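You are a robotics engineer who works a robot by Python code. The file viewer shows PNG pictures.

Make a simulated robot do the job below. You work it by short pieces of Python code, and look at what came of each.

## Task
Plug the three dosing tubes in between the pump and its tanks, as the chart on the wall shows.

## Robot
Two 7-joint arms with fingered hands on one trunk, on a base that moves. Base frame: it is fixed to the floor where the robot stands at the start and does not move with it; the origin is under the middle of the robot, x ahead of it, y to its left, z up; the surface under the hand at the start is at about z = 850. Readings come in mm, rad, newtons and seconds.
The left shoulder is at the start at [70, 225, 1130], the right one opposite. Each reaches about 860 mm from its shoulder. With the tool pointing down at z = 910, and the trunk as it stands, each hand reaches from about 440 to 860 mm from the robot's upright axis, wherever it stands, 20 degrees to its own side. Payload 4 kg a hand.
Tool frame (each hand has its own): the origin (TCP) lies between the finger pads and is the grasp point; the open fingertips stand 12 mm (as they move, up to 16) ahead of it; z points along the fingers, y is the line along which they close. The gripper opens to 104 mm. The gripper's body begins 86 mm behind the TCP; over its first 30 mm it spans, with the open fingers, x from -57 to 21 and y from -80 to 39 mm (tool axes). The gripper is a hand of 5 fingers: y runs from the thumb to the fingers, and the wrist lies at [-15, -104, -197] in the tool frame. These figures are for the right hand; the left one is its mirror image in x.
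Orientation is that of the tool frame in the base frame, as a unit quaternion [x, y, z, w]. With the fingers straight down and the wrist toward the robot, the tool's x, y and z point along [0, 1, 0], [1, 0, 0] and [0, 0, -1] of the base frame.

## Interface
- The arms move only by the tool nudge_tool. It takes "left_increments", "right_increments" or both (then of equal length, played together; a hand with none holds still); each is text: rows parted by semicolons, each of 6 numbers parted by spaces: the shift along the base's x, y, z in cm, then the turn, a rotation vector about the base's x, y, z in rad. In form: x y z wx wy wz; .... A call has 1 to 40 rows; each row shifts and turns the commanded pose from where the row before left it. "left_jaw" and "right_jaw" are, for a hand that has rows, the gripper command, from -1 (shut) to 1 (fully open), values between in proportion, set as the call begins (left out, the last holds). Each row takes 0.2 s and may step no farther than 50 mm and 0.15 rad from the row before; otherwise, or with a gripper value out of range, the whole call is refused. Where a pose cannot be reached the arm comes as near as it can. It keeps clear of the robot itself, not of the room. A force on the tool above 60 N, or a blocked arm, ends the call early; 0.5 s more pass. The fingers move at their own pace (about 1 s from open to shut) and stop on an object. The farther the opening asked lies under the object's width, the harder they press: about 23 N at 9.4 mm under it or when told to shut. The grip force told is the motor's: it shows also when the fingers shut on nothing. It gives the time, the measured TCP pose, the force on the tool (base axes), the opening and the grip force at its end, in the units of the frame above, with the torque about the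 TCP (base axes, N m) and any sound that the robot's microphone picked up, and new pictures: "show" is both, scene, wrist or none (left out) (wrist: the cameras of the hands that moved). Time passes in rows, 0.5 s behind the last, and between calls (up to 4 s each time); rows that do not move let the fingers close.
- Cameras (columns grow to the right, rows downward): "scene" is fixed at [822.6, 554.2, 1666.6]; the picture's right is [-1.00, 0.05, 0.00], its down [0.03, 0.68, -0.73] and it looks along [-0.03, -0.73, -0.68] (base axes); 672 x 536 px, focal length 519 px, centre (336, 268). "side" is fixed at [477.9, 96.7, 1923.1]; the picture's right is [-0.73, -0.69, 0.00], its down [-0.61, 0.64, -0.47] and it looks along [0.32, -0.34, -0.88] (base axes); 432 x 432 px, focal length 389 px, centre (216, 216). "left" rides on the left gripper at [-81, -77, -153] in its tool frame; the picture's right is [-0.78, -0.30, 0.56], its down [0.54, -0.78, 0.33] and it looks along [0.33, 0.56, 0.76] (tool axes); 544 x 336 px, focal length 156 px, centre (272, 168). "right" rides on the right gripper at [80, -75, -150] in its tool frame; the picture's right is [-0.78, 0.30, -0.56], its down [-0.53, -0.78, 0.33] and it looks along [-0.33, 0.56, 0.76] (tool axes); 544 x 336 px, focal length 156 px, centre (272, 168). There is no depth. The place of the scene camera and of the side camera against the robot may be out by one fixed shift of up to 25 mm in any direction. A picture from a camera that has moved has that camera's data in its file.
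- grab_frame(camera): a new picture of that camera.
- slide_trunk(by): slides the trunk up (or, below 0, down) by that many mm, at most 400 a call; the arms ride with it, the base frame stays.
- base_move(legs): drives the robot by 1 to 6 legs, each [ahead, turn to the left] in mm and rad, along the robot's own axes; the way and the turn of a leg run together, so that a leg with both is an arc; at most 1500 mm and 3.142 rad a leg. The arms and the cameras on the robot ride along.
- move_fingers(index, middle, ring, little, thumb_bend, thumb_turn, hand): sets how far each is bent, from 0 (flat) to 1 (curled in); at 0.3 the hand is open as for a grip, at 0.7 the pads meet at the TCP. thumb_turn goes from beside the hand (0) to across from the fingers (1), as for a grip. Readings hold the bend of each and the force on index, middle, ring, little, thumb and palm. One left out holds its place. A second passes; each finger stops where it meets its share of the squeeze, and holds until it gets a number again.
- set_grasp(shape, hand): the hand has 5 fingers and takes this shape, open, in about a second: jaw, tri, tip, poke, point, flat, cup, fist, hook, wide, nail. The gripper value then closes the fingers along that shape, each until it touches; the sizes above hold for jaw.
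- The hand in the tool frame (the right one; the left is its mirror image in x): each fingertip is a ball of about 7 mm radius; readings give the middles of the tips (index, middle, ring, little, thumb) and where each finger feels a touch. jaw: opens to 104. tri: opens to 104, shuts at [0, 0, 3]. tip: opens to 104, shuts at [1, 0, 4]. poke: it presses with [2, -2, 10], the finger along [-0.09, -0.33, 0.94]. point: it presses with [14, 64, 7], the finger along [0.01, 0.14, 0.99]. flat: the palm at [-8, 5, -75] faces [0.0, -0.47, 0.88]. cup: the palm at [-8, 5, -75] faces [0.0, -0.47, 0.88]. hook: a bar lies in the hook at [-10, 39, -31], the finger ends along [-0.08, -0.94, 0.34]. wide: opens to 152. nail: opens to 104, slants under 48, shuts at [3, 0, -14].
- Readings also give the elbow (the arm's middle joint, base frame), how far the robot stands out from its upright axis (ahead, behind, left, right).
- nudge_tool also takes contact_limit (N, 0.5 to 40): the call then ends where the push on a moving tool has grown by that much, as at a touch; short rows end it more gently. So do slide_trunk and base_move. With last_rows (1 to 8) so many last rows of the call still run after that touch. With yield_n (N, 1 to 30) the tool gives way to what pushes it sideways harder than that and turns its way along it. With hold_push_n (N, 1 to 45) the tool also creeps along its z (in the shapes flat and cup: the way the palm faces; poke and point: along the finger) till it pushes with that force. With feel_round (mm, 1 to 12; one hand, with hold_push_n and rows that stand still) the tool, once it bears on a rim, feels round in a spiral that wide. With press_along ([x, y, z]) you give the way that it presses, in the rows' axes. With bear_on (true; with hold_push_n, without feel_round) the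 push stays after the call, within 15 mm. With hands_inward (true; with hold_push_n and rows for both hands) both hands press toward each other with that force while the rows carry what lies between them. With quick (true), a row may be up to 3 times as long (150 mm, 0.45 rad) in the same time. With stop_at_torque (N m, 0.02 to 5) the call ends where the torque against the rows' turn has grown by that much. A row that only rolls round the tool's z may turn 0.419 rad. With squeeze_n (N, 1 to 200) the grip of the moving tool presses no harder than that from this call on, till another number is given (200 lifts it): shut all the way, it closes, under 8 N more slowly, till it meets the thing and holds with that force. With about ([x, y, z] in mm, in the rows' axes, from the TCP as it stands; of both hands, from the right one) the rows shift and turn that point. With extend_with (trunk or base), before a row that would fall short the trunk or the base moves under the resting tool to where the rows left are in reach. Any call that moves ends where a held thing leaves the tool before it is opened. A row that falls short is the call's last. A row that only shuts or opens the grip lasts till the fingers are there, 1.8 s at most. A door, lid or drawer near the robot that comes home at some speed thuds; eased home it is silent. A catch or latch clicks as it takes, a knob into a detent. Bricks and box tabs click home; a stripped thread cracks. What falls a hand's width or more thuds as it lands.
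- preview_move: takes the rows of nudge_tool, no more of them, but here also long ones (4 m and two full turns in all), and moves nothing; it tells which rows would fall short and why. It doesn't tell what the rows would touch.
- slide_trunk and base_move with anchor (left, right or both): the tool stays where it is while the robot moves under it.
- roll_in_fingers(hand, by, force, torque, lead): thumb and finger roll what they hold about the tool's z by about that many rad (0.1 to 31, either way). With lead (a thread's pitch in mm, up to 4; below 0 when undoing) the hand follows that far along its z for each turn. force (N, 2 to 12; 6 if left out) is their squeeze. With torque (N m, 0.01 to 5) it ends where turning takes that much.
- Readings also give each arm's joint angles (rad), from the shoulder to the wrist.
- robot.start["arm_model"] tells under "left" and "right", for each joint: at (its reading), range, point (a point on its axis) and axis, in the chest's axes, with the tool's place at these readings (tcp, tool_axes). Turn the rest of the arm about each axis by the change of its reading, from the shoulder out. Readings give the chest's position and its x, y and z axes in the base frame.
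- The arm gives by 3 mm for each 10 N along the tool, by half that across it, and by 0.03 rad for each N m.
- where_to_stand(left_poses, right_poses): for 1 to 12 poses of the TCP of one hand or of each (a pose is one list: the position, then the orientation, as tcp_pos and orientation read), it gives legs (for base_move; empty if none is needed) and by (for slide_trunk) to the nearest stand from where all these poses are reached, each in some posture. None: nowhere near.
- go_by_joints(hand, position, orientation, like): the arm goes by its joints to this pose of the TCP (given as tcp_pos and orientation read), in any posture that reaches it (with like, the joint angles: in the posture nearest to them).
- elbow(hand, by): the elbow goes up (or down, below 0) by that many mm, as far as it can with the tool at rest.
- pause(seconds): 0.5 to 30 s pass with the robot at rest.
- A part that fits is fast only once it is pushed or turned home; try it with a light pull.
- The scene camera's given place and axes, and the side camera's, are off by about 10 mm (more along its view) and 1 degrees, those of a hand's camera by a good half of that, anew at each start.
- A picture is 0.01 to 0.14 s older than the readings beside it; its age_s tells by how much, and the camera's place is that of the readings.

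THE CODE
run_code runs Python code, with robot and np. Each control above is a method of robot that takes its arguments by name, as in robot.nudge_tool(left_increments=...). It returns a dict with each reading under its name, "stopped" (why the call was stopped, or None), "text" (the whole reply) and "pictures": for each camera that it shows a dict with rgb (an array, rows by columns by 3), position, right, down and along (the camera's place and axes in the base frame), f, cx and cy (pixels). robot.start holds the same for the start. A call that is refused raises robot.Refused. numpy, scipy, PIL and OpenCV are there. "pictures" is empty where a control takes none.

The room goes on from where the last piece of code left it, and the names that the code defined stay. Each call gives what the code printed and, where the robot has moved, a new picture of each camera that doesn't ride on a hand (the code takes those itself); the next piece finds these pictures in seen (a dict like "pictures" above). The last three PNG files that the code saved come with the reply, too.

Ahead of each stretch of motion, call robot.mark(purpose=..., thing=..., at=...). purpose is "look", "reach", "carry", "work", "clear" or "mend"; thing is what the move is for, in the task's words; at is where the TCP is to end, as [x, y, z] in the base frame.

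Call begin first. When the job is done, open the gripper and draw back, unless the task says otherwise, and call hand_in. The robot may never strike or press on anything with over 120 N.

Request:
begin()

```text
The code runs in /workdir/runs/start0.
time: 0.0
left_tcp_pos: [608.7, 51.2, 1257.5]
left_orientation: [0.706, 0.708, 0.0, -0.001]
left_contact_force: [0.2, -0.1, -0.5]
left_ft_torque: [0.0, 0.04, 0.0]
left_grip_width: 103.6
left_grasp_force: 0.0
left_shape: jaw
left_bend: [0.3, 0.3, 0.3, 0.3, 0.3, 0.97]
left_finger forces: [0.0, 0.0, 0.0, 0.0, 0.0, 0.0]
left_fingertips: [[-6.5, 57.9, 2.4], [10.8, 58.8, 4.5], [27.6, 59.0, -0.3], [43.1, 57.3, -19.4], [-0.2, -59.0, 2.1]]
left_joint angles: [1.88, 0.138, -0.908, 1.11, 0.965, -1.922, 0.749]
left_elbow: [377.2, 252.5, 1242.3]
right_tcp_pos: [470.2, -373.2, 1289.2]
right_orientation: [0.707, 0.707, 0.001, 0.0]
right_contact_force: [-0.7, -0.6, 0.4]
right_ft_torque: [0.02, -0.03, 0.04]
right_grip_width: 103.9
right_grasp_force: 0.1
right_shape: jaw
right_bend: [0.3, 0.3, 0.3, 0.3, 0.3, 0.97]
right_finger forces: [0.0, 0.1, 0.1, 0.0, 0.0, 0.0]
right_fingertips: [[5.9, 58.5, 2.9], [-10.9, 59.8, 3.8], [-27.9, 58.6, 0.1], [-43.0, 56.6, -18.2], [-0.3, -59.8, 1.7]]
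right_joint angles: [2.035, 1.009, -0.97, 1.525, -1.7, 2.011, -2.683]
right_elbow: [235.9, -495.6, 1223.8]
trunk travel left (down, up): [-625.0, 315.0]
robot x, y, heading: [1.8, -1.1, -0.001]
stands out: [685.0, 270.0, 335.0, 570.0]
chest position: [1.2, -1.3, 1130.3]
chest axes: [[1.0, 0.0, -0.0002], [0.0, 1.0, 0.0001], [0.0002, -0.0001, 1.0]]
at 0 s; pictures: scene, side
```

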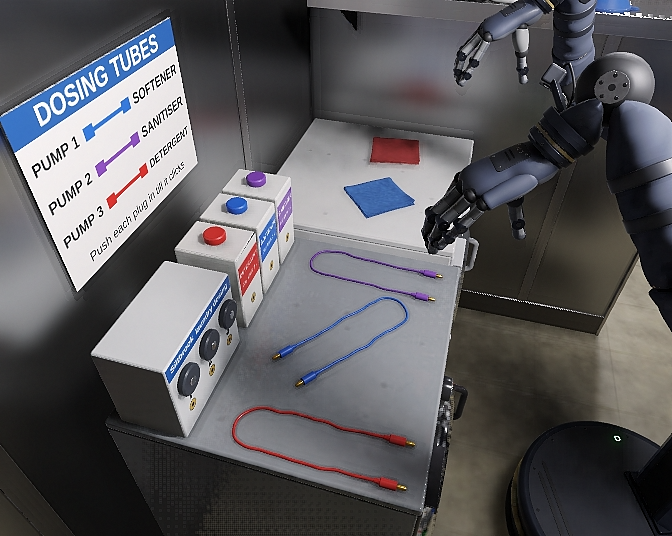

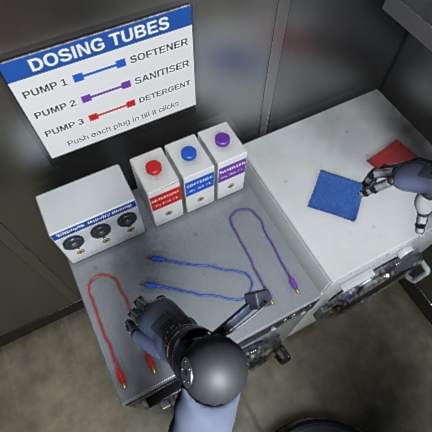

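```python
from PIL import Image
import cv2, json
print(robot.start.keys())
print(robot.start['arm_model'])
def save(p, name, scale=2, crop=None):
    im = Image.fromarray(p['rgb'])
    if crop: im = im.crop(crop)
    im = im.resize((int(im.width*scale), int(im.height*scale)), Image.LANCZOS)
    im.save(name)
P0={}
for c in ['scene','side','left','right']:
    r = robot.grab_frame(camera=c)
    P0[c]=r['pictures'][c]
    print(c, {k:v for k,v in P0[c].items() if k!='rgb'})
save(P0['scene'],'scene.png',2)
save(P0['left'],'left.png',2.5)
save(P0['right'],'right.png',2.5)
```

```text
dict_keys(['stopped', 'text', 'time', 'left_tcp_pos', 'left_orientation', 'left_contact_force', 'left_ft_torque', 'left_grip_width', 'left_grasp_force', 'left_shape', 'left_bend', 'left_finger forces', 'left_fingertips', 'left_joint angles', 'left_elbow', 'right_tcp_pos', 'right_orientation', 'right_contact_force', 'right_ft_torque', 'right_grip_width', 'right_grasp_force', 'right_shape', 'right_bend', 'right_finger forces', 'right_fingertips', 'right_joint angles', 'right_elbow', 'trunk travel left (down, up)', 'robot x, y, heading', 'stands out', 'chest position', 'chest axes', 'pictures', 'arm_model'])
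{'left': {'at': [1.87972, 0.13788, -0.90827, 1.11003, 0.96517, -1.92126, 0.74857], 'range': [[-1.15192, 2.96706], [-0.40143, 2.56563], [-2.56563, 2.56563], [0.03491, 2.51327], [-2.86234, 2.86234], [-2.00713, 2.00713], [-3.00197, 3.00197]], 'point': [[69.8, 155.2, 0.1], [69.8, 225.2, 0.0], [163.2, 238.8, 29.9], [379.5, 254.9, 111.9], [431.3, 201.0, 180.1], [503.8, 66.4, 325.2], [536.9, 66.4, 281.2]], 'axis': [[0.0, -1.0, 0.0001], [-0.3043, 0.0001, 0.9526], [-0.9435, -0.1374, -0.3014], [0.3204, -0.6093, -0.7253], [-0.3443, 0.6384, -0.6884], [-0.5431, -0.7335, -0.4086], [-0.6011, -0.0001, 0.7992]], 'slides': [False, False, False, False, False, False, False], 'tcp': [608.1, 51.4, 127.9], 'tool_axes': [[-0.001, 1.0, -0.0007], [1.0, 0.001, -0.0009], [-0.0009, -0.0007, -1.0]]}, 'right': {'at': [2.03558, 1.00845, -0.9704, 1.52559, -1.6996, 2.00992, -2.68222], 'range': [[-1.15192, 2.96706], [-0.40143, 2.56563], [-2.56563, 2.56563], [0.03491, 2.51327], [-2.86234, 2.86234], [-2.00713, 2.00713], [-3.00197, 3.00197]], 'point': [[69.8, -154.8, 0.1], [69.8, -224.8, 0.1], [117.0, -308.6, 23.8], [234.5, -495.2, 95.4], [282.5, -472.7, 181.6], [365.1, -388.0, 356.1], [398.2, -388.1, 312.2]], 'axis': [[0.0, -1.0, 0.0001], [0.4484, -0.0001, -0.8938], [0.4766, -0.8459, 0.2392], [-0.7972, -0.3012, 0.5232], [0.3917, 0.4014, 0.8279], [-0.3532, 0.8965, -0.2676], [0.6025, -0.0009, -0.7981]], 'slides': [False, False, False, False, False, False, False], 'tcp': [469.7, -373.2, 158.9], 'tool_axes': [[0.0007, 1.0, -0.0006], [1.0, -0.0007, 0.0008], [0.0008, -0.0006, -1.0]]}}
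scene {'position': array([ 822.6,  554.2, 1666.6]), 'right': array([-0.999 ,  0.0454,  0.    ]), 'down': array([ 0.0308,  0.6782, -0.7343]), 'along': array([-0.0333, -0.7335, -0.6789]), 'f': 518.6, 'cx': 336.0, 'cy': 268.0, 'age_s': 0.041}
side {'position': array([ 477.9,   96.7, 1923.1]), 'right': array([-0.7262, -0.6875,  0.    ]), 'down': array([-0.6072,  0.6414, -0.469 ]), 'along': array([ 0.3224, -0.3406, -0.8832]), 'f': 388.7, 'cx': 216.0, 'cy': 216.0, 'age_s': 0.025}
left {'position': array([ 532.8,  -29.4, 1411.1]), 'right': array([-0.2959, -0.777 , -0.5556]), 'down': array([-0.7786,  0.5332, -0.331 ]), 'along': array([ 0.5534,  0.3347, -0.7628]), 'f': 155.5, 'cx': 272.0, 'cy': 168.0, 'age_s': 0.046}
right {'position': array([ 395.7, -293.3, 1438.8]), 'right': array([ 0.2949, -0.7764,  0.5569]), 'down': array([-0.7771, -0.534 , -0.333 ]), 'along': array([ 0.5561, -0.3346, -0.7608]), 'f': 155.5, 'cx': 272.0, 'cy': 168.0, 'age_s': 0.048}
at 0 s; pictures: scene.png, left.png, right.png
```

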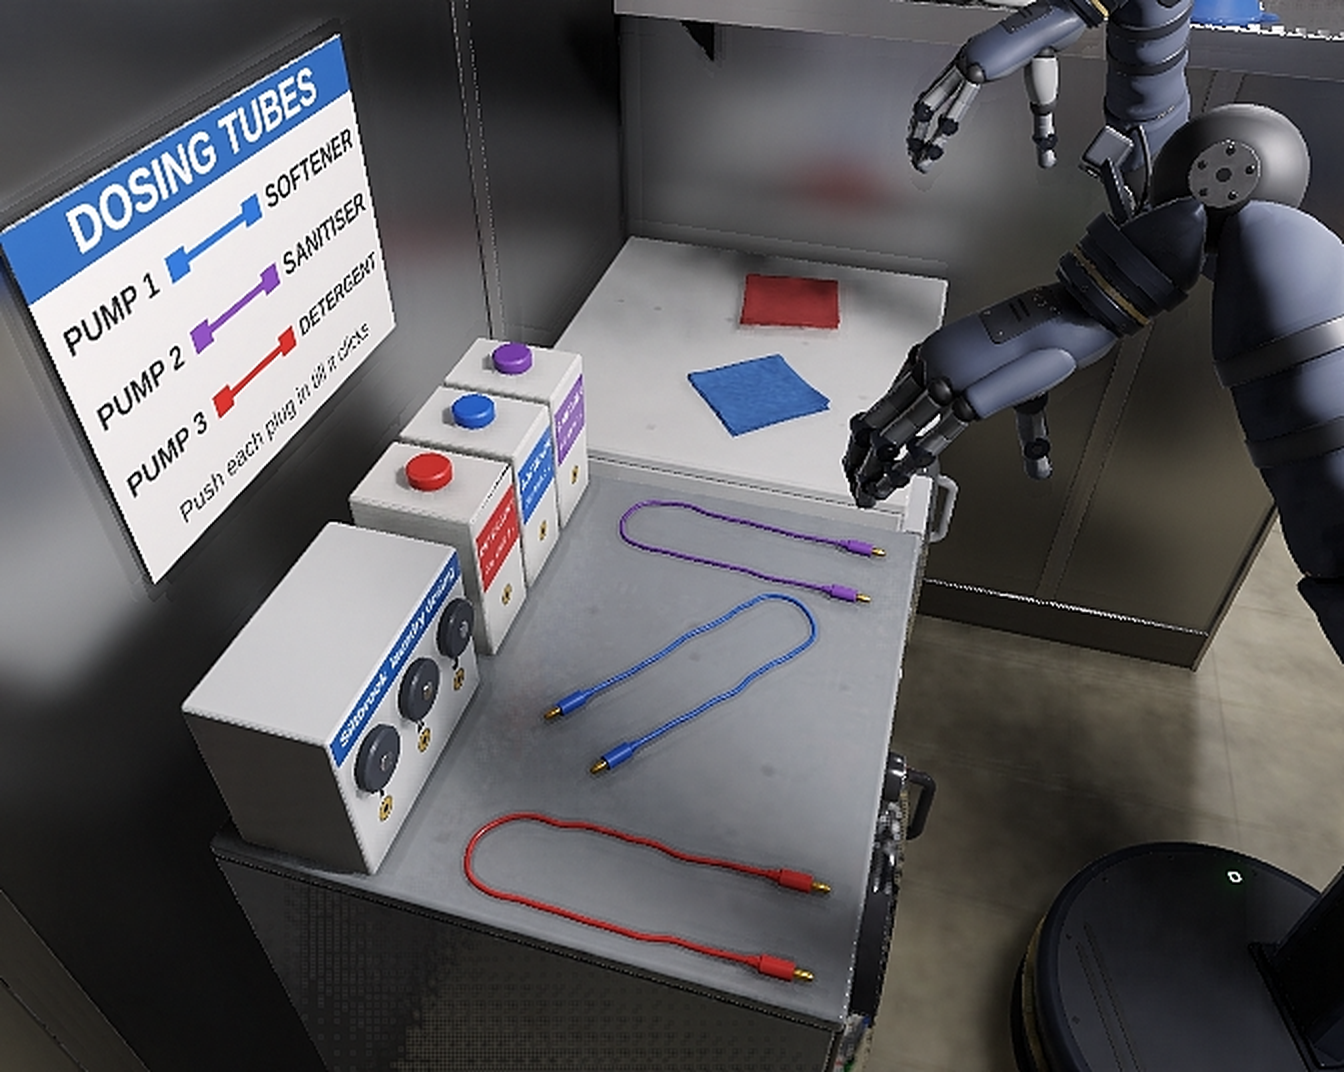

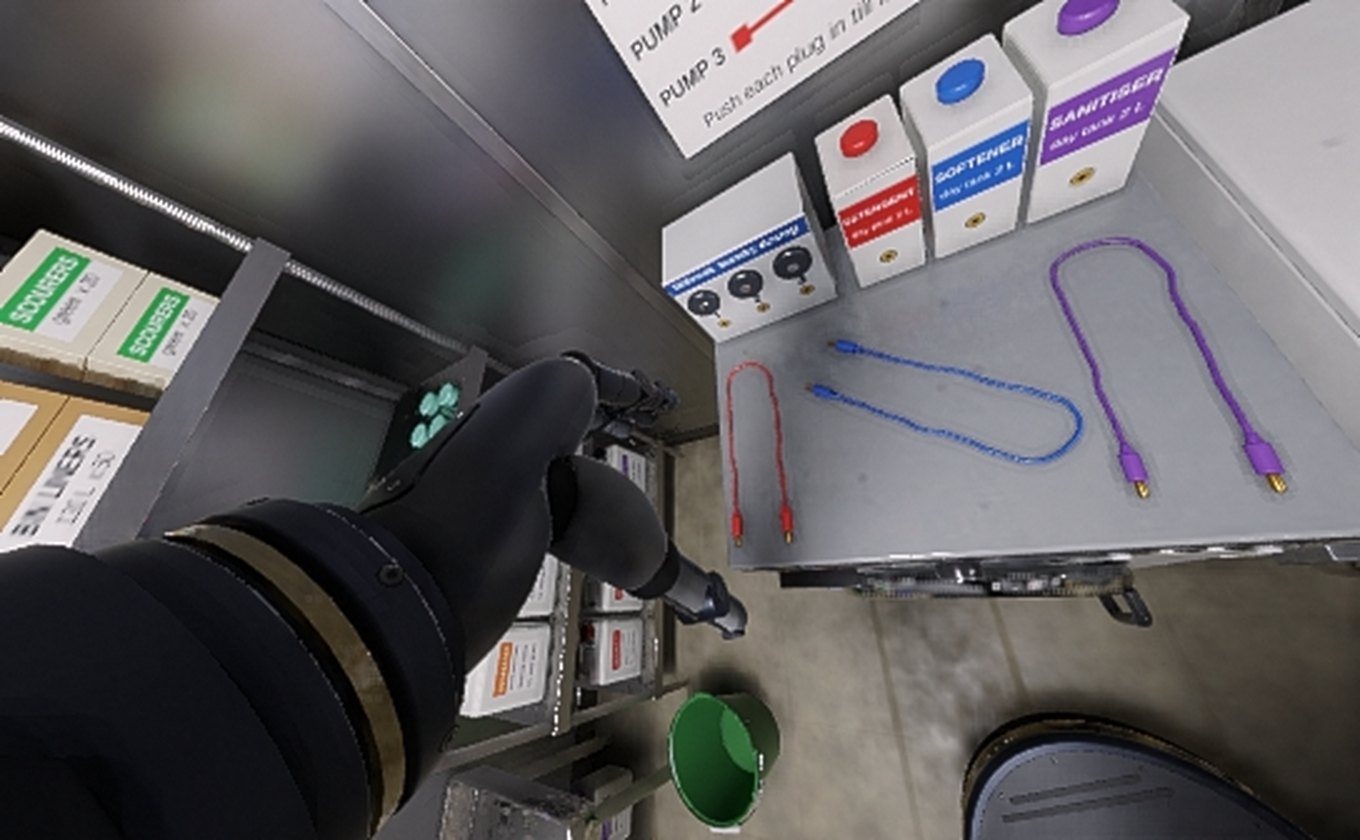

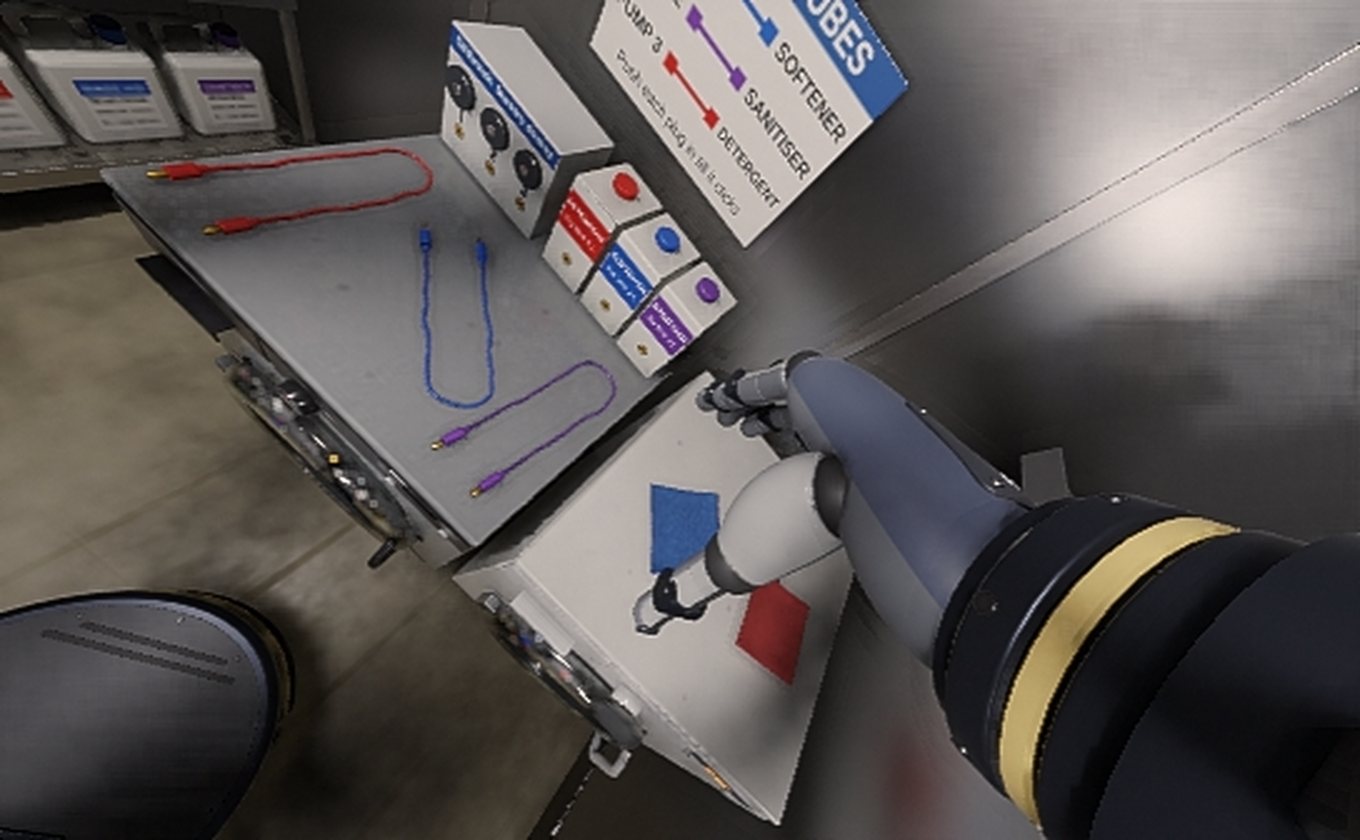

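```python
save(P0['scene'],'a.png',7,(150,260,260,440))
save(P0['side'],'b.png',5,(30,110,270,300))
save(P0['left'],'c.png',6,(255,0,480,180))
```

```text
at 0 s; pictures: a.png, b.png, c.png
```

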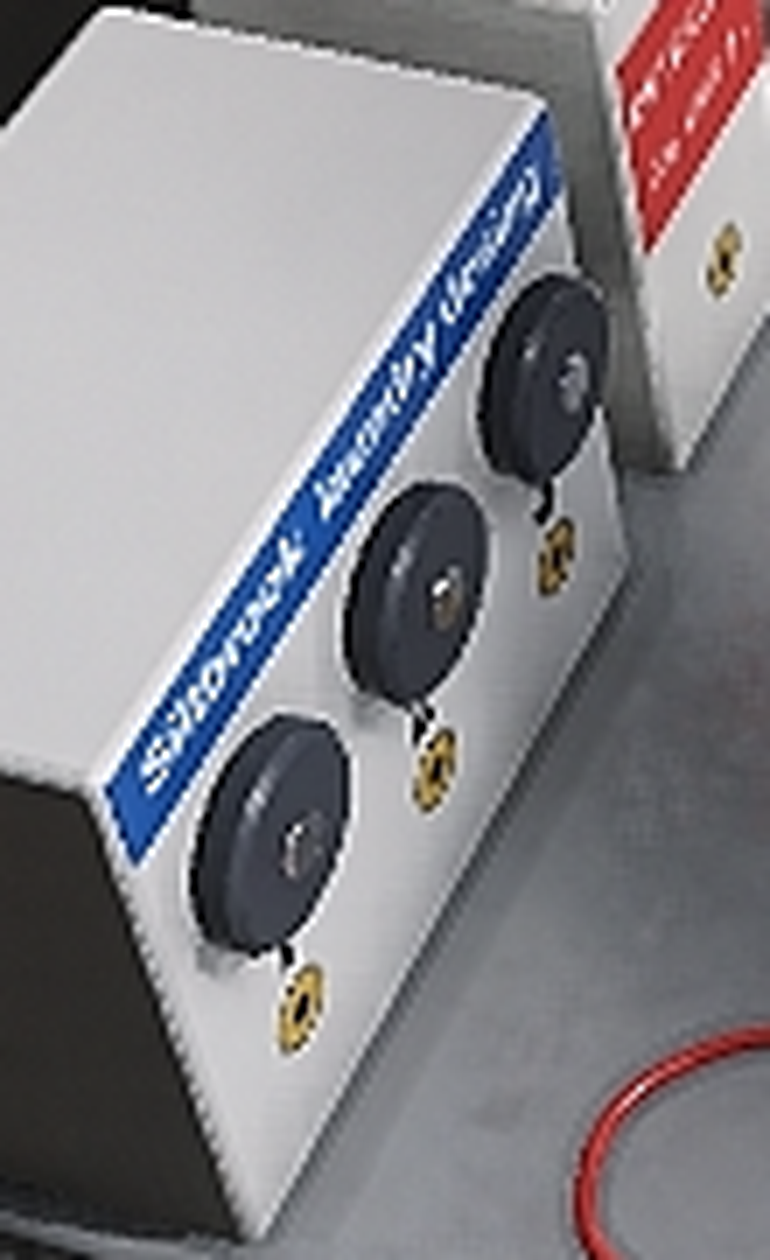

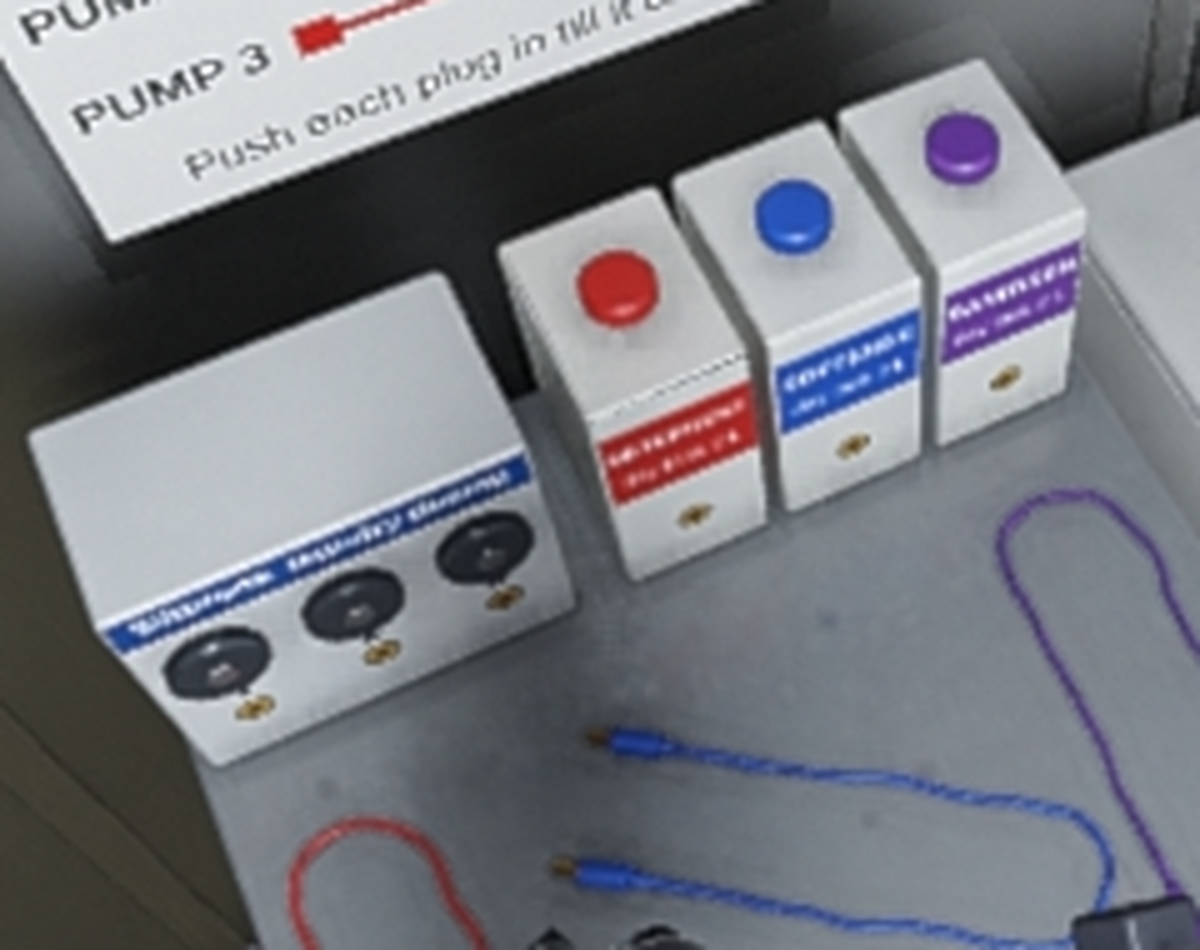

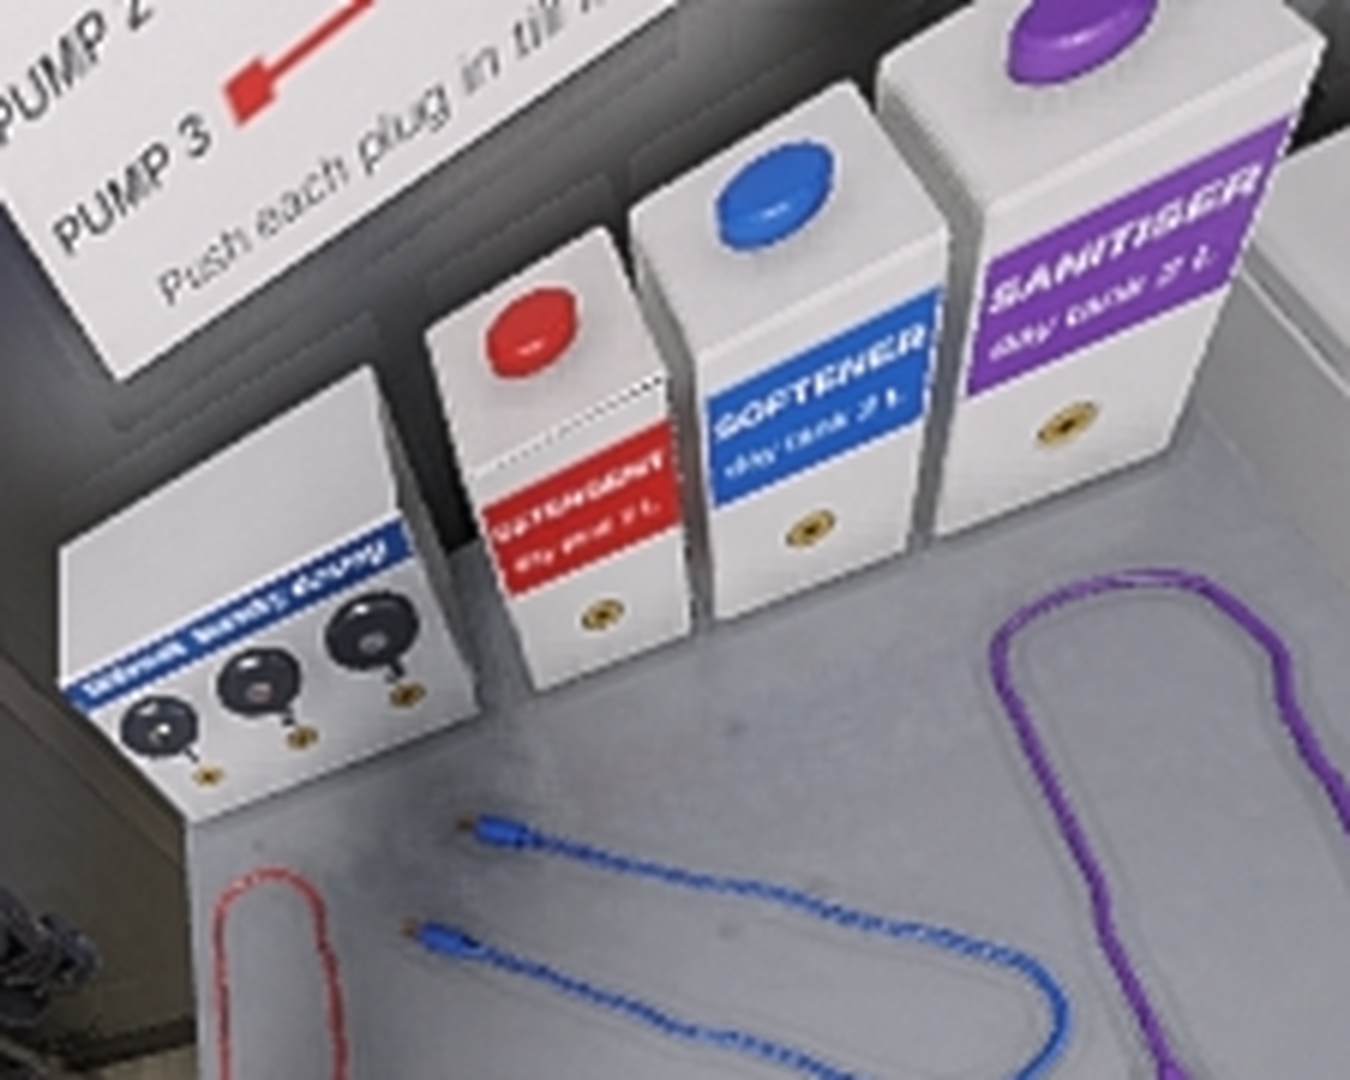

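```python
from scipy import ndimage as ndi
def ray(p,u,v):
    d = p['along']+ (u-p['cx'])/p['f']*p['right'] + (v-p['cy'])/p['f']*p['down']
    return np.array(p['position'],float), d/np.linalg.norm(d)
def proj(p,X):
    d=np.asarray(X,float)-p['position']
    z=d@p['along']
    return np.stack([p['cx']+p['f']*(d@p['right'])/z, p['cy']+p['f']*(d@p['down'])/z],-1)
def onplane(p,u,v,z):
    o,d=ray(p,u,v); return o+d*(z-o[2])/d[2]
def tri(obs):
    A=np.zeros((3,3));b=np.zeros(3)
    for p,u,v in obs:
        o,d=ray(p,u,v); M=np.eye(3)-np.outer(d,d); A+=M;b+=M@o
    X=np.linalg.solve(A,b)
    return X,[np.round(proj(p,X)-[u,v],1) for p,u,v in obs]
def brass(p, thr=25):
    im=p['rgb'].astype(float)
    s=np.minimum(im[...,0],im[...,1]*1.25)-im[...,2]
    m=(s>thr)&(im[...,1]>0.55*im[...,0])
    m2=ndi.binary_closing(m,iterations=1)
    l,n=ndi.label(m2,np.ones((3,3)))
    out=[]
    for i in range(1,n+1):
        ys,xs=np.nonzero(l==i)
        if 3<=len(xs)<400:
            out.append((round(xs.mean()+.5,1),round(ys.mean()+.5,1),len(xs)))
    return out
# average several frames for less noise
def avg(c,n=4):
    ps=[robot.grab_frame(camera=c)['pictures'][c] for _ in range(n)]
    p=dict(ps[-1]); p['rgb']=np.mean([q['rgb'].astype(float) for q in ps],0).round().astype(np.uint8)
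    return p
for c in P0: P0[c]=avg(c)
for c in P0: print(c,[b for b in brass(P0[c],35)])
def zoom(p,name,crop,scale=8,pts=None,step=10):
    from PIL import ImageDraw
    im=Image.fromarray(p['rgb']).crop(crop)
    im=im.resize((im.width*scale,im.height*scale),Image.BICUBIC)
    d=ImageDraw.Draw(im)
    for x in range((crop[0]//step+1)*step,crop[2],step):
        d.line([((x-crop[0])*scale,0),((x-crop[0])*scale,8)],fill=(255,255,0)); d.text(((x-crop[0])*scale+2,8),str(x),fill=(255,255,0))
    for y in range((crop[1]//step+1)*step,crop[3],step):
        d.line([(0,(y-crop[1])*scale),(8,(y-crop[1])*scale)],fill=(255,255,0)); d.text((10,(y-crop[1])*scale-4),str(y),fill=(255,255,0))
    if pts is not None:
        for (u,v) in pts:
            x=(u-crop[0])*scale;y=(v-crop[1])*scale
            d.line([(x-5,y),(x+5,y)],fill=(0,255,0)); d.line([(x,y-5),(x,y+5)],fill=(0,255,0))
    im.save(name)
zoom(P0['scene'],'a.png',(260,330,430,500),8)
zoom(P0['scene'],'b.png',(340,240,460,320),10)
zoom(P0['side'],'c.png',(100,240,320,400),6)
```

```text
scene [(np.float64(550.7), np.float64(4.3), 24), (np.float64(561.8), np.float64(151.5), 4), (np.float64(143.9), np.float64(165.2), 8), (np.float64(147.3), np.float64(173.5), 5), (np.float64(137.5), np.float64(174.5), 5), (np.float64(129.5), np.float64(186.5), 5), (np.float64(122.0), np.float64(189.0), 6), (np.float64(209.0), np.float64(228.0), 12), (np.float64(218.5), np.float64(226.5), 3), (np.float64(224.8), np.float64(230.0), 4), (np.float64(226.2), np.float64(237.5), 9), (np.float64(287.3), np.float64(237.3), 16), (np.float64(219.5), np.float64(238.2), 3), (np.float64(252.9), np.float64(246.0), 8), (np.float64(247.5), np.float64(254.5), 7), (np.float64(254.0), np.float64(254.5), 4), (np.float64(252.2), np.float64(259.0), 4), (np.float64(271.5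), np.float64(265.0), 20), (np.float64(241.5), np.float64(264.0), 4), (np.float64(249.3), np.float64(263.7), 5), (np.float64(254.5), np.float64(266.5), 3), (np.float64(245.5), np.float64(268.7), 5), (np.float64(240.6), np.float64(274.8), 15), (np.float64(250.5), np.float64(273.8), 4), (np.float64(438.5), np.float64(275.9), 10), (np.float64(239.5), np.float64(281.0), 4), (np.float64(244.9), np.float64(282.6), 7), (np.float64(251.5), np.float64(282.0), 4), (np.float64(240.5), np.float64(287.5), 3), (np.float64(243.2), np.float64(294.1), 7), (np.float64(253.5), np.float64(296.9), 21), (np.float64(431.2), np.float64(298.5), 11), (np.float64(229.1), np.float64(339.8), 16), (np.float64(276.3), np.float64(356.4), 18), (np.float64(212.3), np.float64(370.1), 36), (np.float64(299.4), np.float64(383.6), 21), (np.float64(193.0), np.float64(404.1), 47), (np.float64(410.6), np.float64(443.3), 31), (np.float64(401.5), np.float64(487.4), 35)]
side [(np.float64(135.5), np.float64(102.5), 3), (np.float64(100.5), np.float64(115.8), 3), (np.float64(231.5), np.float64(185.5), 7), (np.float64(164.8), np.float64(196.8), 3), (np.float64(200.8), np.float64(199.2), 9), (np.float64(155.2), np.float64(201.2), 3), (np.float64(169.0), np.float64(213.0), 6), (np.float64(106.5), np.float64(240.5), 11), (np.float64(81.3), np.float64(251.6), 14), (np.float64(297.5), np.float64(291.0), 10), (np.float64(271.9), np.float64(302.2), 7), (np.float64(153.9), np.float64(370.2), 18), (np.float64(124.1), np.float64(385.8), 16)]
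left [(np.float64(304.9), np.float64(9.5), 49), (np.float64(293.1), np.float64(16.6), 10), (np.float64(338.5), np.float64(51.5), 3), (np.float64(335.5), np.float64(57.5), 3), (np.float64(340.5), np.float64(63.5), 3), (np.float64(433.0), np.float64(70.8), 35), (np.float64(362.0), np.float64(71.5), 6), (np.float64(359.4), np.float64(79.3), 19), (np.float64(350.8), np.float64(83.2), 4), (np.float64(345.8), np.float64(85.5), 6), (np.float64(390.3), np.float64(88.2), 26), (np.float64(340.3), np.float64(88.7), 5), (np.float64(350.2), np.float64(90.5), 4), (np.float64(355.5), np.float64(102.5), 19), (np.float64(322.8), np.float64(116.0), 4), (np.float64(305.5), np.float64(123.0), 6), (np.float64(289.8), np.float64(129.4), 9), (np.float64(25.2), np.float64(147.4), 220), (np.float64(510.7), np.float64(193.4), 37), (np.float64(457.0), np.float64(195.9), 19), (np.float64(315.5), np.float64(215.0), 8), (np.float64(295.1), np.float64(216.3), 5), (np.float64(201.1), np.float64(268.0), 123)]
right [(np.float64(275.4), np.float64(34.6), 102), (np.float64(282.7), np.float64(50.1), 5), (np.float64(286.5), np.float64(50.0), 6), (np.float64(183.6), np.float64(52.4), 12), (np.float64(195.9), np.float64(66.9), 5), (np.float64(62.4), np.float64(69.4), 20), (np.float64(247.2), np.float64(69.5), 6), (np.float64(253.8), np.float64(72.0), 6), (np.float64(236.8), np.float64(84.0), 20), (np.float64(235.9), np.float64(90.4), 17), (np.float64(224.5), np.float64(90.5), 3), (np.float64(84.2), np.float64(92.0), 11), (np.float64(231.5), np.float64(99.0), 12), (np.float64(226.7), np.float64(103.6), 9), (np.float64(242.4), np.float64(122.1), 11), (np.float64(257.3), np.float64(140.0), 11), (np.float64(175.4), np.float64(178.2), 7), (np.float64(133.5), np.float64(183.5), 15), (np.float64(190.5), np.float64(197.0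), 6), (np.float64(226.2), np.float64(270.2), 3), (np.float64(286.9), np.float64(311.4), 33)]
at 0 s; pictures: a.png, b.png, c.png
```

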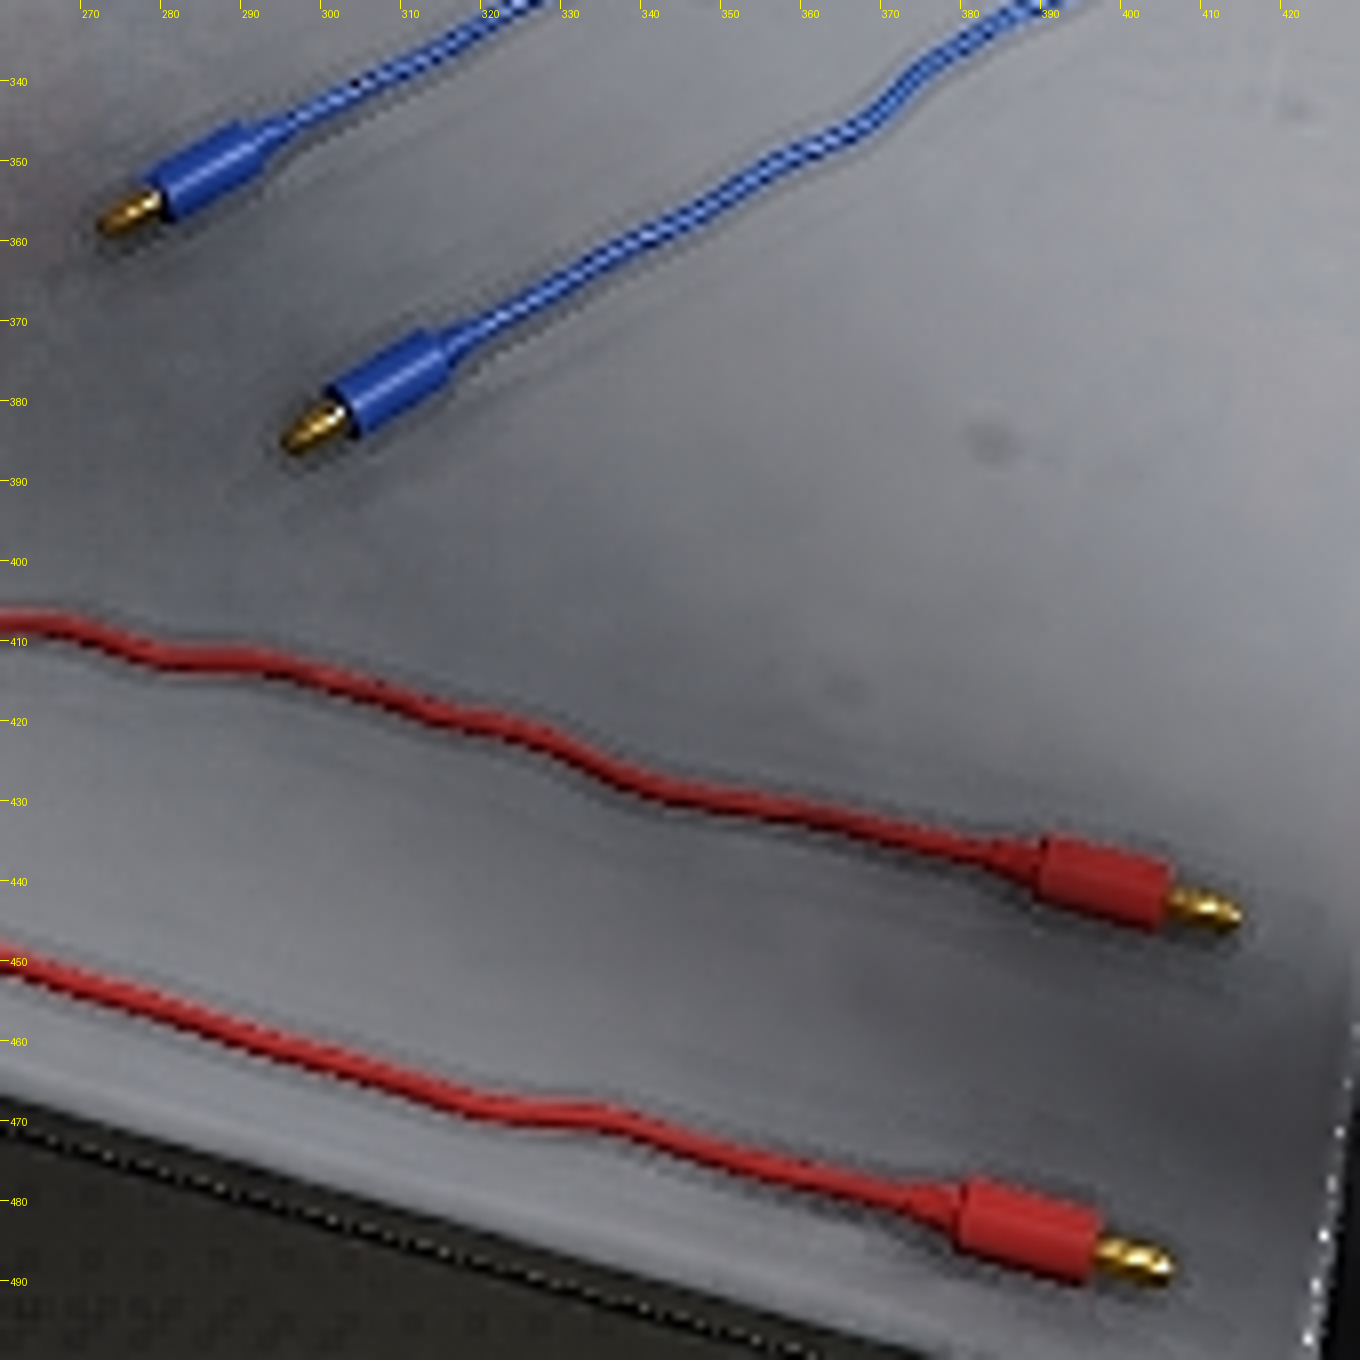

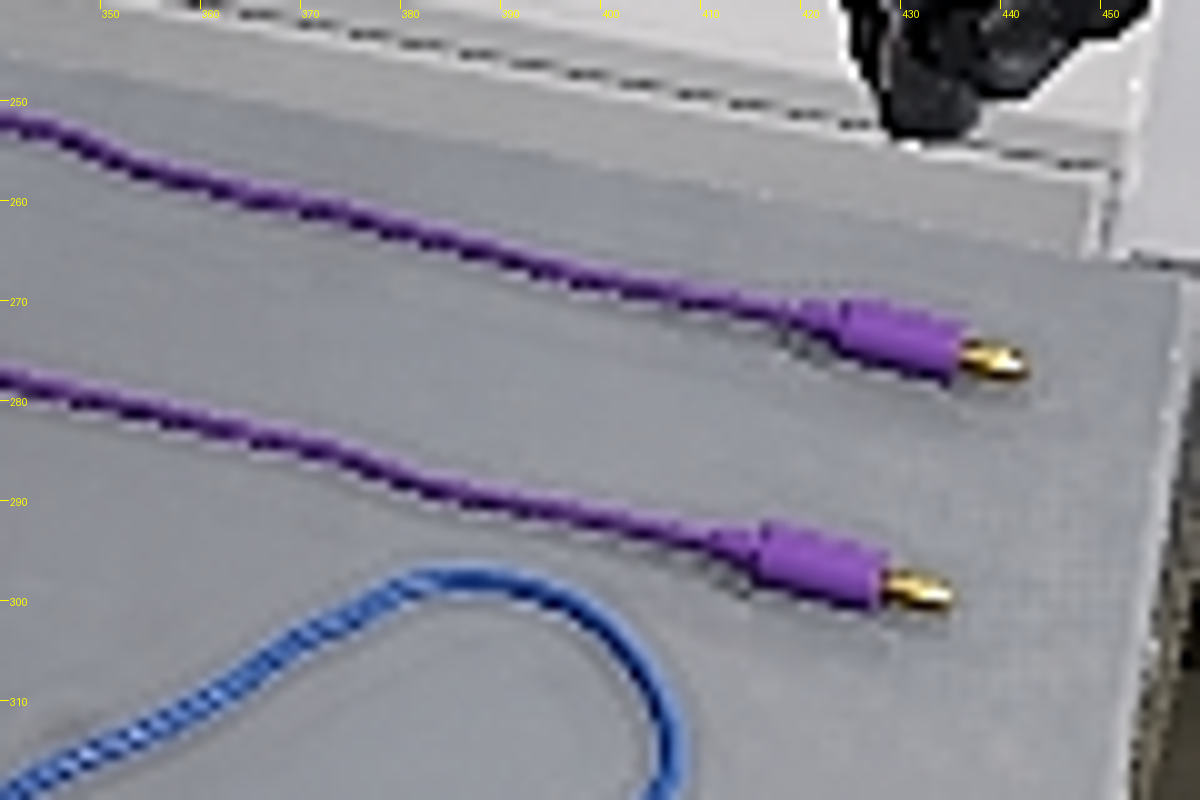

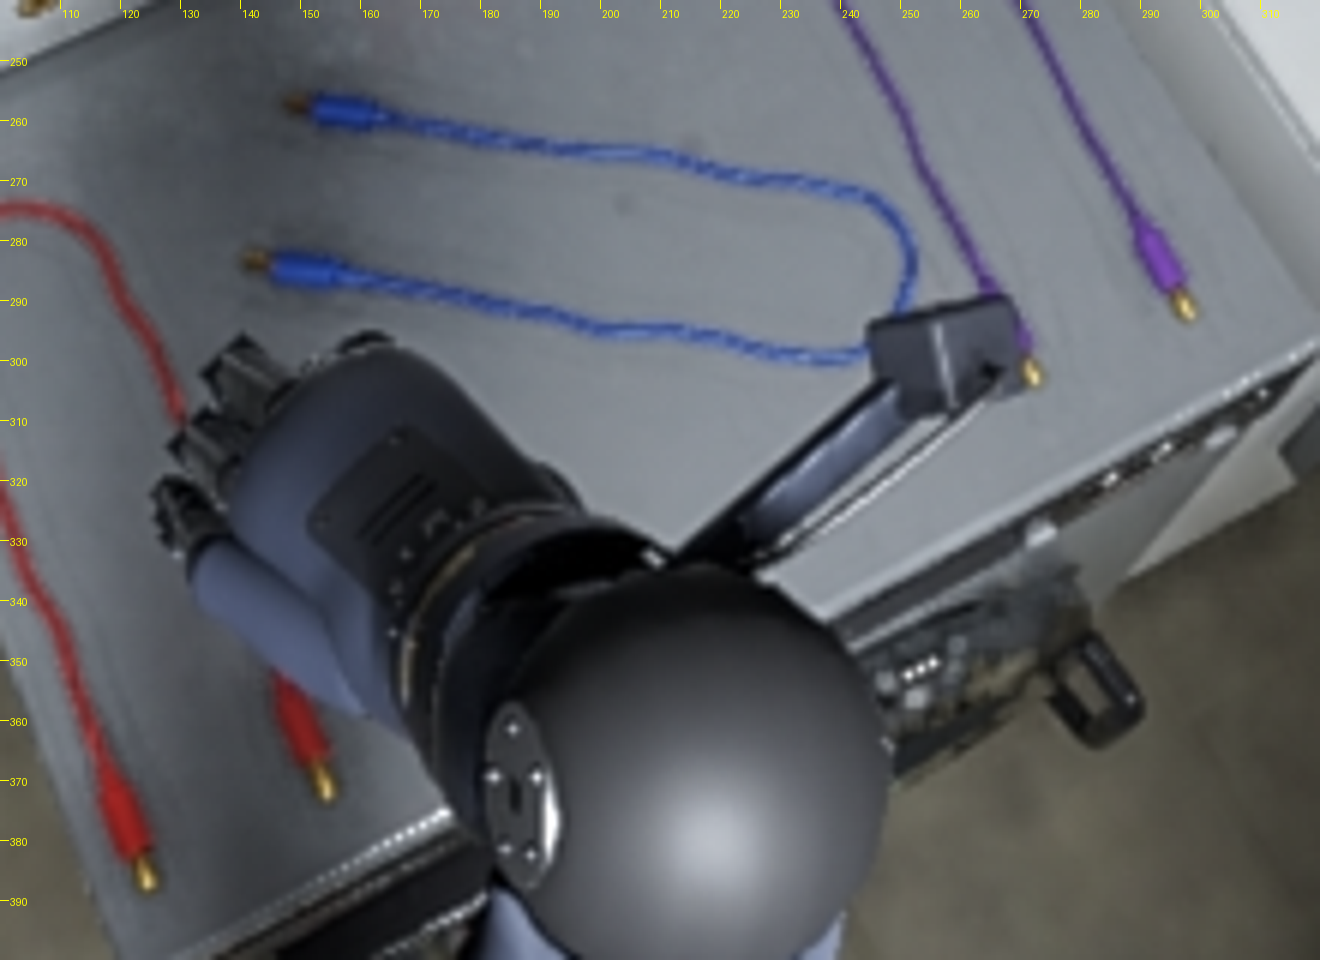

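```python
from scipy.optimize import least_squares
from scipy.spatial.transform import Rotation as Rot
np.set_printoptions(precision=2,suppress=True,linewidth=160)
OBS={
'p1':{'scene':(193.0,404.1),'side':(81.0,251.5),'left':(289.7,129.4),'right':(183.6,52.4)},
'p2':{'scene':(212.2,370.0),'side':(106.3,240.4),'left':(305.3,123.0),'right':(196.0,66.7)},
'p3':{'scene':(229.5,339.5),'side':(130.8,229.6),'left':(322.8,115.8)},
'tD':{'scene':(253.5,297.1),'side':(168.8,213.0),'left':(355.5,102.5),'right':(226.7,103.6)},
'tS':{'scene':(271.5,265.0),'side':(200.6,199.1),'left':(390.2,88.1),'right':(242.4,122.1)},
'tZ':{'scene':(287.4,237.2),'side':(231.2,185.6),'left':(433.0,70.7),'right':(257.3,140.0)},
'r1':{'scene':(401.7,487.3),'side':(124.1,385.8),'left':(295.1,216.3),'right':(62.4,69.4)},
'r2':{'scene':(410.6,443.3),'side':(153.9,370.2),'left':(315.5,215.0),'right':(84.2,92.0)},
'z1':{'scene':(431.6,298.6),'side':(271.9,302.0),'left':(457.0,195.9),'right':(175.0,178.2)},
'z2':{'scene':(439.3,275.9),'side':(297.5,291.0),'left':(510.7,193.4),'right':(190.3,197.0)},
'b1':{'scene':(299.2,383.6),'side':(142.6,283.4),'left':(323.2,154.7)},
'b2':{'scene':(276.1,356.4),'side':(149.4,257.2),'left':(332.5,137.3)},
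}
def adj(p,x):
    q=dict(p); R=Rot.from_rotvec(x[3:6]).as_matrix()
    q['position']=p['position']+x[:3]
    for k in ['right','down','along']: q[k]=R@p[k]
    return q
names=list(OBS); cams=['scene','side','left','right']
X0=np.array([tri([(P0[c],*OBS[n][c]) for c in OBS[n]])[0] for n in names])
print(X0)
def res(x):
    C={c:adj(P0[c],x[6*i:6*i+6]) for i,c in enumerate(cams)}
    X=x[24:].reshape(-1,3); r=[]
    for n,Xi in zip(names,X):
        for c,uv in OBS[n].items(): r+=list((proj(C[c],Xi)-uv)/0.35)
    for i,c in enumerate(cams):
        s=(15,0.015) if i<2 else (4,0.008)
        r+=list(x[6*i:6*i+3]/s[0])+list(x[6*i+3:6*i+6]/s[1])
    zs=X[6:,2]; r+=list((zs-zs.mean())/0.5)
    r+=list((X[:3,2]-X[:3,2].mean())/0.3)+list((X[3:6,2]-X[3:6,2].mean())/0.3)
    return np.array(r)
sol=least_squares(res,np.r_[np.zeros(24),X0.ravel()],loss='soft_l1')
X=sol.x[24:].reshape(-1,3)
for n,Xi in zip(names,X): print(n,Xi)
print(np.round(sol.x[:24].reshape(4,6),4).tolist()); print(np.round(sol.fun[:90],1))
C0={c:adj(P0[c],sol.x[6*i:6*i+6]) for i,c in enumerate(cams)}
```

```text
[[1049.66   47.8   881.55]
 [1025.36  -23.86  881.38]
 [1001.05  -95.73  881.1 ]
 [ 963.12 -212.86  876.1 ]
 [ 929.57 -315.46  873.83]
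 [ 895.82 -419.1   870.24]
 [ 698.37  194.33  844.48]
 [ 671.4   118.55  842.81]
 [ 567.35 -230.37  832.68]
 [ 534.47 -306.73  828.76]
 [ 865.07  -12.57  846.24]
 [ 911.6   -79.7   843.62]]
p1 [1039.72   49.61  882.88]
p2 [1015.24  -21.75  882.95]
p3 [990.59 -93.53 882.93]
tD [ 951.21 -208.17  882.53]
tS [ 917.03 -308.55  882.55]
tZ [ 882.48 -408.77  882.5 ]
r1 [690.67 195.07 843.61]
r2 [663.71 118.84 843.56]
z1 [ 559.99 -226.54  843.65]
z2 [ 527.73 -300.22  843.53]
b1 [856.59 -12.93 843.66]
b2 [902.2  -79.19 843.71]
[[9.3853, 16.0444, 4.8234, -0.0063, 0.0173, -0.0091], [0.6396, 1.1715, -15.2258, -0.0033, 0.0104, 0.0043], [1.5179, -6.5718, 0.3027, -0.0026, 0.0006, 0.0127], [-2.3564, 3.3197, 0.1316, 0.0058, 0.0038, -0.0018]]
[ 0.3 -0.1 -0.3  0.1  0.  -0.4  0.3 -0.4  0.2  0.2 -0.2  0.  -0.2 -0.2  0.3  0.8 -0.   0.1  0.4 -0.1 -0.3 -0.1 -0.   0.2  0.5 -0.1 -0.3 -0.   0.2 -0.1 -0.1
  0.2  0.4 -0.4 -0.   0.3 -0.1 -0.1  0.  -0.7  0.4 -0.1 -0.4  0.4  0.  -0.3 -0.  -0.1 -0.3 -0.1 -0.1  0.4 -0.   0.2  0.  -0.2 -0.1  0.1  0.1 -0.6 -0.3  0.1
  0.5  0.4 -0.5 -0.9  0.1 -0.  -0.   0.2  0.2 -0.1 -0.5 -0.3  0.2 -0.  -0.4 -0.3 -0.6 -0.2  0.2  1.   0.2  0.1 -0.4  0.2  0.1  0.9  0.8 -0.4]
at 0 s; pictures: none, as the robot has not moved
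```

```python
PT=dict(zip(names,X))
e=PT['p1']-PT['tZ']; e[2]=0; e/=np.linalg.norm(e)
V=e; U=np.array([e[1],-e[0],0]); Z=np.array([0,0,1.])
print('U',U, np.degrees(np.arctan2(U[1],U[0])))
def uvz(X): X=np.asarray(X); return np.stack([X@U,X@V,X[...,2]],-1)
def xyz(u,v,z): return u*U+v*V+z*Z
for n in names: print(n,uvz(PT[n]))
def onpl(p,u,v,n,c):
    o,d=ray(p,u,v); return o+d*(c-o@n)/(d@n)
uf=np.mean([PT[n]@U for n in names[:6]])
S=C0['scene']
print('face u',uf)
# corners on the face plane (scene px from 2x picture)
for nm,(a,b) in {'pump front-left bottom':(187,437),'pump front-left top':(164,372),'pump front right top':(228.5,274),'pump fr bottom':(240,342),'tankD fl top':(235.5,261),'tankD fl bottom':(247,327.5),'tankZ fr top':(291,177)}.items():
    print(nm,uvz(onpl(S,a,b,U,uf)))
# pump head hub
for nm,ob in {'hub1':[(S,193.0,381.5),(C0['side'],74.6,244.0),(C0['left'],282.3,122.5)],'hub2':[(S,213.5,345.7),(C0['side'],101.6,232.2),(C0['left'],298.3,115.2)],'hub3':[(S,231.8,314.5),(C0['side'],127.8,221.0),(C0['left'],317.2,106.6)],
  'capD':[(S,214.7,234),(C0['side'],153.6,167),(C0['left'],343.7,54.2)]}.items():
    Xh,r=tri(ob); print(nm,uvz(Xh),r)
zp=PT['r1'][2]
for nm,pts in {'r1':[(406.7,488.5),(397,486.2),(380,481.8),(372,480)],'r2':[(415.2,444.5),(405.7,442.4),(390,438.6),(382.5,436.8)],'b1':[(295.3,385.8),(302.6,381.5),(315,374.3),(319.5,371.5)],'b2':[(272.3,358.6),(279.3,354.6),(291,348.3),(295,346)],'z1':[(435.3,299.5),(428,298),(415.7,295.2),(410,294)],'z2':[(443,276.6),(435.7,275),(423.8,272.4),(418.5,271.3)]}.items():
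    Q=np.array([onplane(S,a,b,zp) for a,b in pts]); d=Q[0]-Q[2]
    print(nm,uvz(Q).round(1).tolist(),np.linalg.norm(np.diff(Q,axis=0),axis=1), np.degrees(np.arctan2(d@V,d@U)))
print('dia', np.linalg.norm(PT['r1']-S['position']),  (PT['r1']-S['position'])@S['along']/S['f'])
for nm,(a,b) in {'table fl':(420,512),'table fr':(458,268),'table bl':(107,422)}.items(): print(nm,uvz(onplane(S,a,b,zp-7.5)))
print('dryer',uvz(tri([(S,473,139),(C0['right'],311,329)])[0]), uvz(tri([(S,315,119),(C0['side'],377,90)])[0]))
zoom(P0['right'],'a.png',(230,120,350,270),8)
zoom(P0['left'],'b.png',(200,120,320,270),8)
zoom(P0['scene'],'c.png',(410,10,550,260),5)
```

```text
U [ 0.95 -0.32  0.  ] -18.93350757812735
p1 [967.37 384.28 882.88]
p2 [967.37 308.84 882.95]
p3 [967.34 232.94 882.93]
tD [967.29 111.73 882.53]
tS [967.53   5.69 882.55]
tZ [ 967.37 -100.32  882.5 ]
r1 [590.01 408.62 843.61]
r2 [589.24 327.76 843.56]
z1 [603.2  -32.59 843.65]
z2 [ 596.59 -112.74  843.53]
b1 [814.44 265.7  843.66]
b2 [879.08 217.83 843.71]
face u 967.3770622211937
pump front-left bottom [967.38 423.19 838.02]
pump front-left top [ 967.38  424.94 1028.48]
pump front right top [ 967.38  196.07 1024.94]
pump fr bottom [967.38 195.72 832.19]
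tankD fl top [ 967.38  163.9  1029.23]
tankD fl bottom [967.38 158.05 836.17]
tankZ fr top [ 967.38 -143.82 1024.77]
hub1 [956.51 382.98 953.26] [array([-0.7, -0.4]), array([0.2, 0.6]), array([ 0., -0.])]
hub2 [954.56 307.81 957.25] [array([-0.4, -0.2]), array([-0. ,  0.6]), array([ 0.1, -0.3])]
hub3 [953.82 232.13 958.55] [array([-0.3, -0.1]), array([0.2, 0.4]), array([-0. , -0.2])]
capD [1033.35  110.82 1036.67] [array([0.2, 0.3]), array([ 0.1, -0.2]), array([-0.1, -0. ])]
r1 [[581.8, 408.4, 843.6], [597.7, 409.1, 843.6], [625.8, 409.7, 843.6], [639.0, 410.4, 843.6]] [15.85 28.12 13.26] -178.3545149324984
r2 [[581.2, 328.0, 843.6], [597.7, 328.7, 843.6], [625.3, 329.3, 843.6], [638.6, 329.6, 843.6]] [16.53 27.63 13.3 ] -178.25359368285797
b1 [[819.5, 272.6, 843.6], [809.3, 259.4, 843.6], [791.7, 236.8, 843.6], [785.3, 228.0, 843.6]] [16.62 28.69 10.85] 52.1456678649946
b2 [[884.2, 224.9, 843.6], [874.4, 211.5, 843.6], [857.4, 189.8, 843.6], [851.6, 181.9, 843.6]] [16.52 27.63  9.81] 52.55311343511778
z1 [[595.3, -32.5, 843.6], [611.7, -32.4, 843.6], [639.6, -33.2, 843.6], [652.5, -33.3, 843.6]] [16.36 27.91 12.97] 179.04286909831356
z2 [[588.1, -112.5, 843.6], [605.3, -113.0, 843.6], [633.5, -113.8, 843.6], [646.1, -114.0, 843.6]] [17.18 28.23 12.62] 178.293195683172
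dia 919.7804239067041 1.622630859170547
table fl [554.81 436.15 836.11]
table fr [ 557.07 -161.71  836.11]
table bl [1118.77  435.91  836.11]
dryer [ 575.98 -807.58  842.57] [1125.36 -821.79  822.99]
at 0 s; pictures: a.png, b.png, c.png
```

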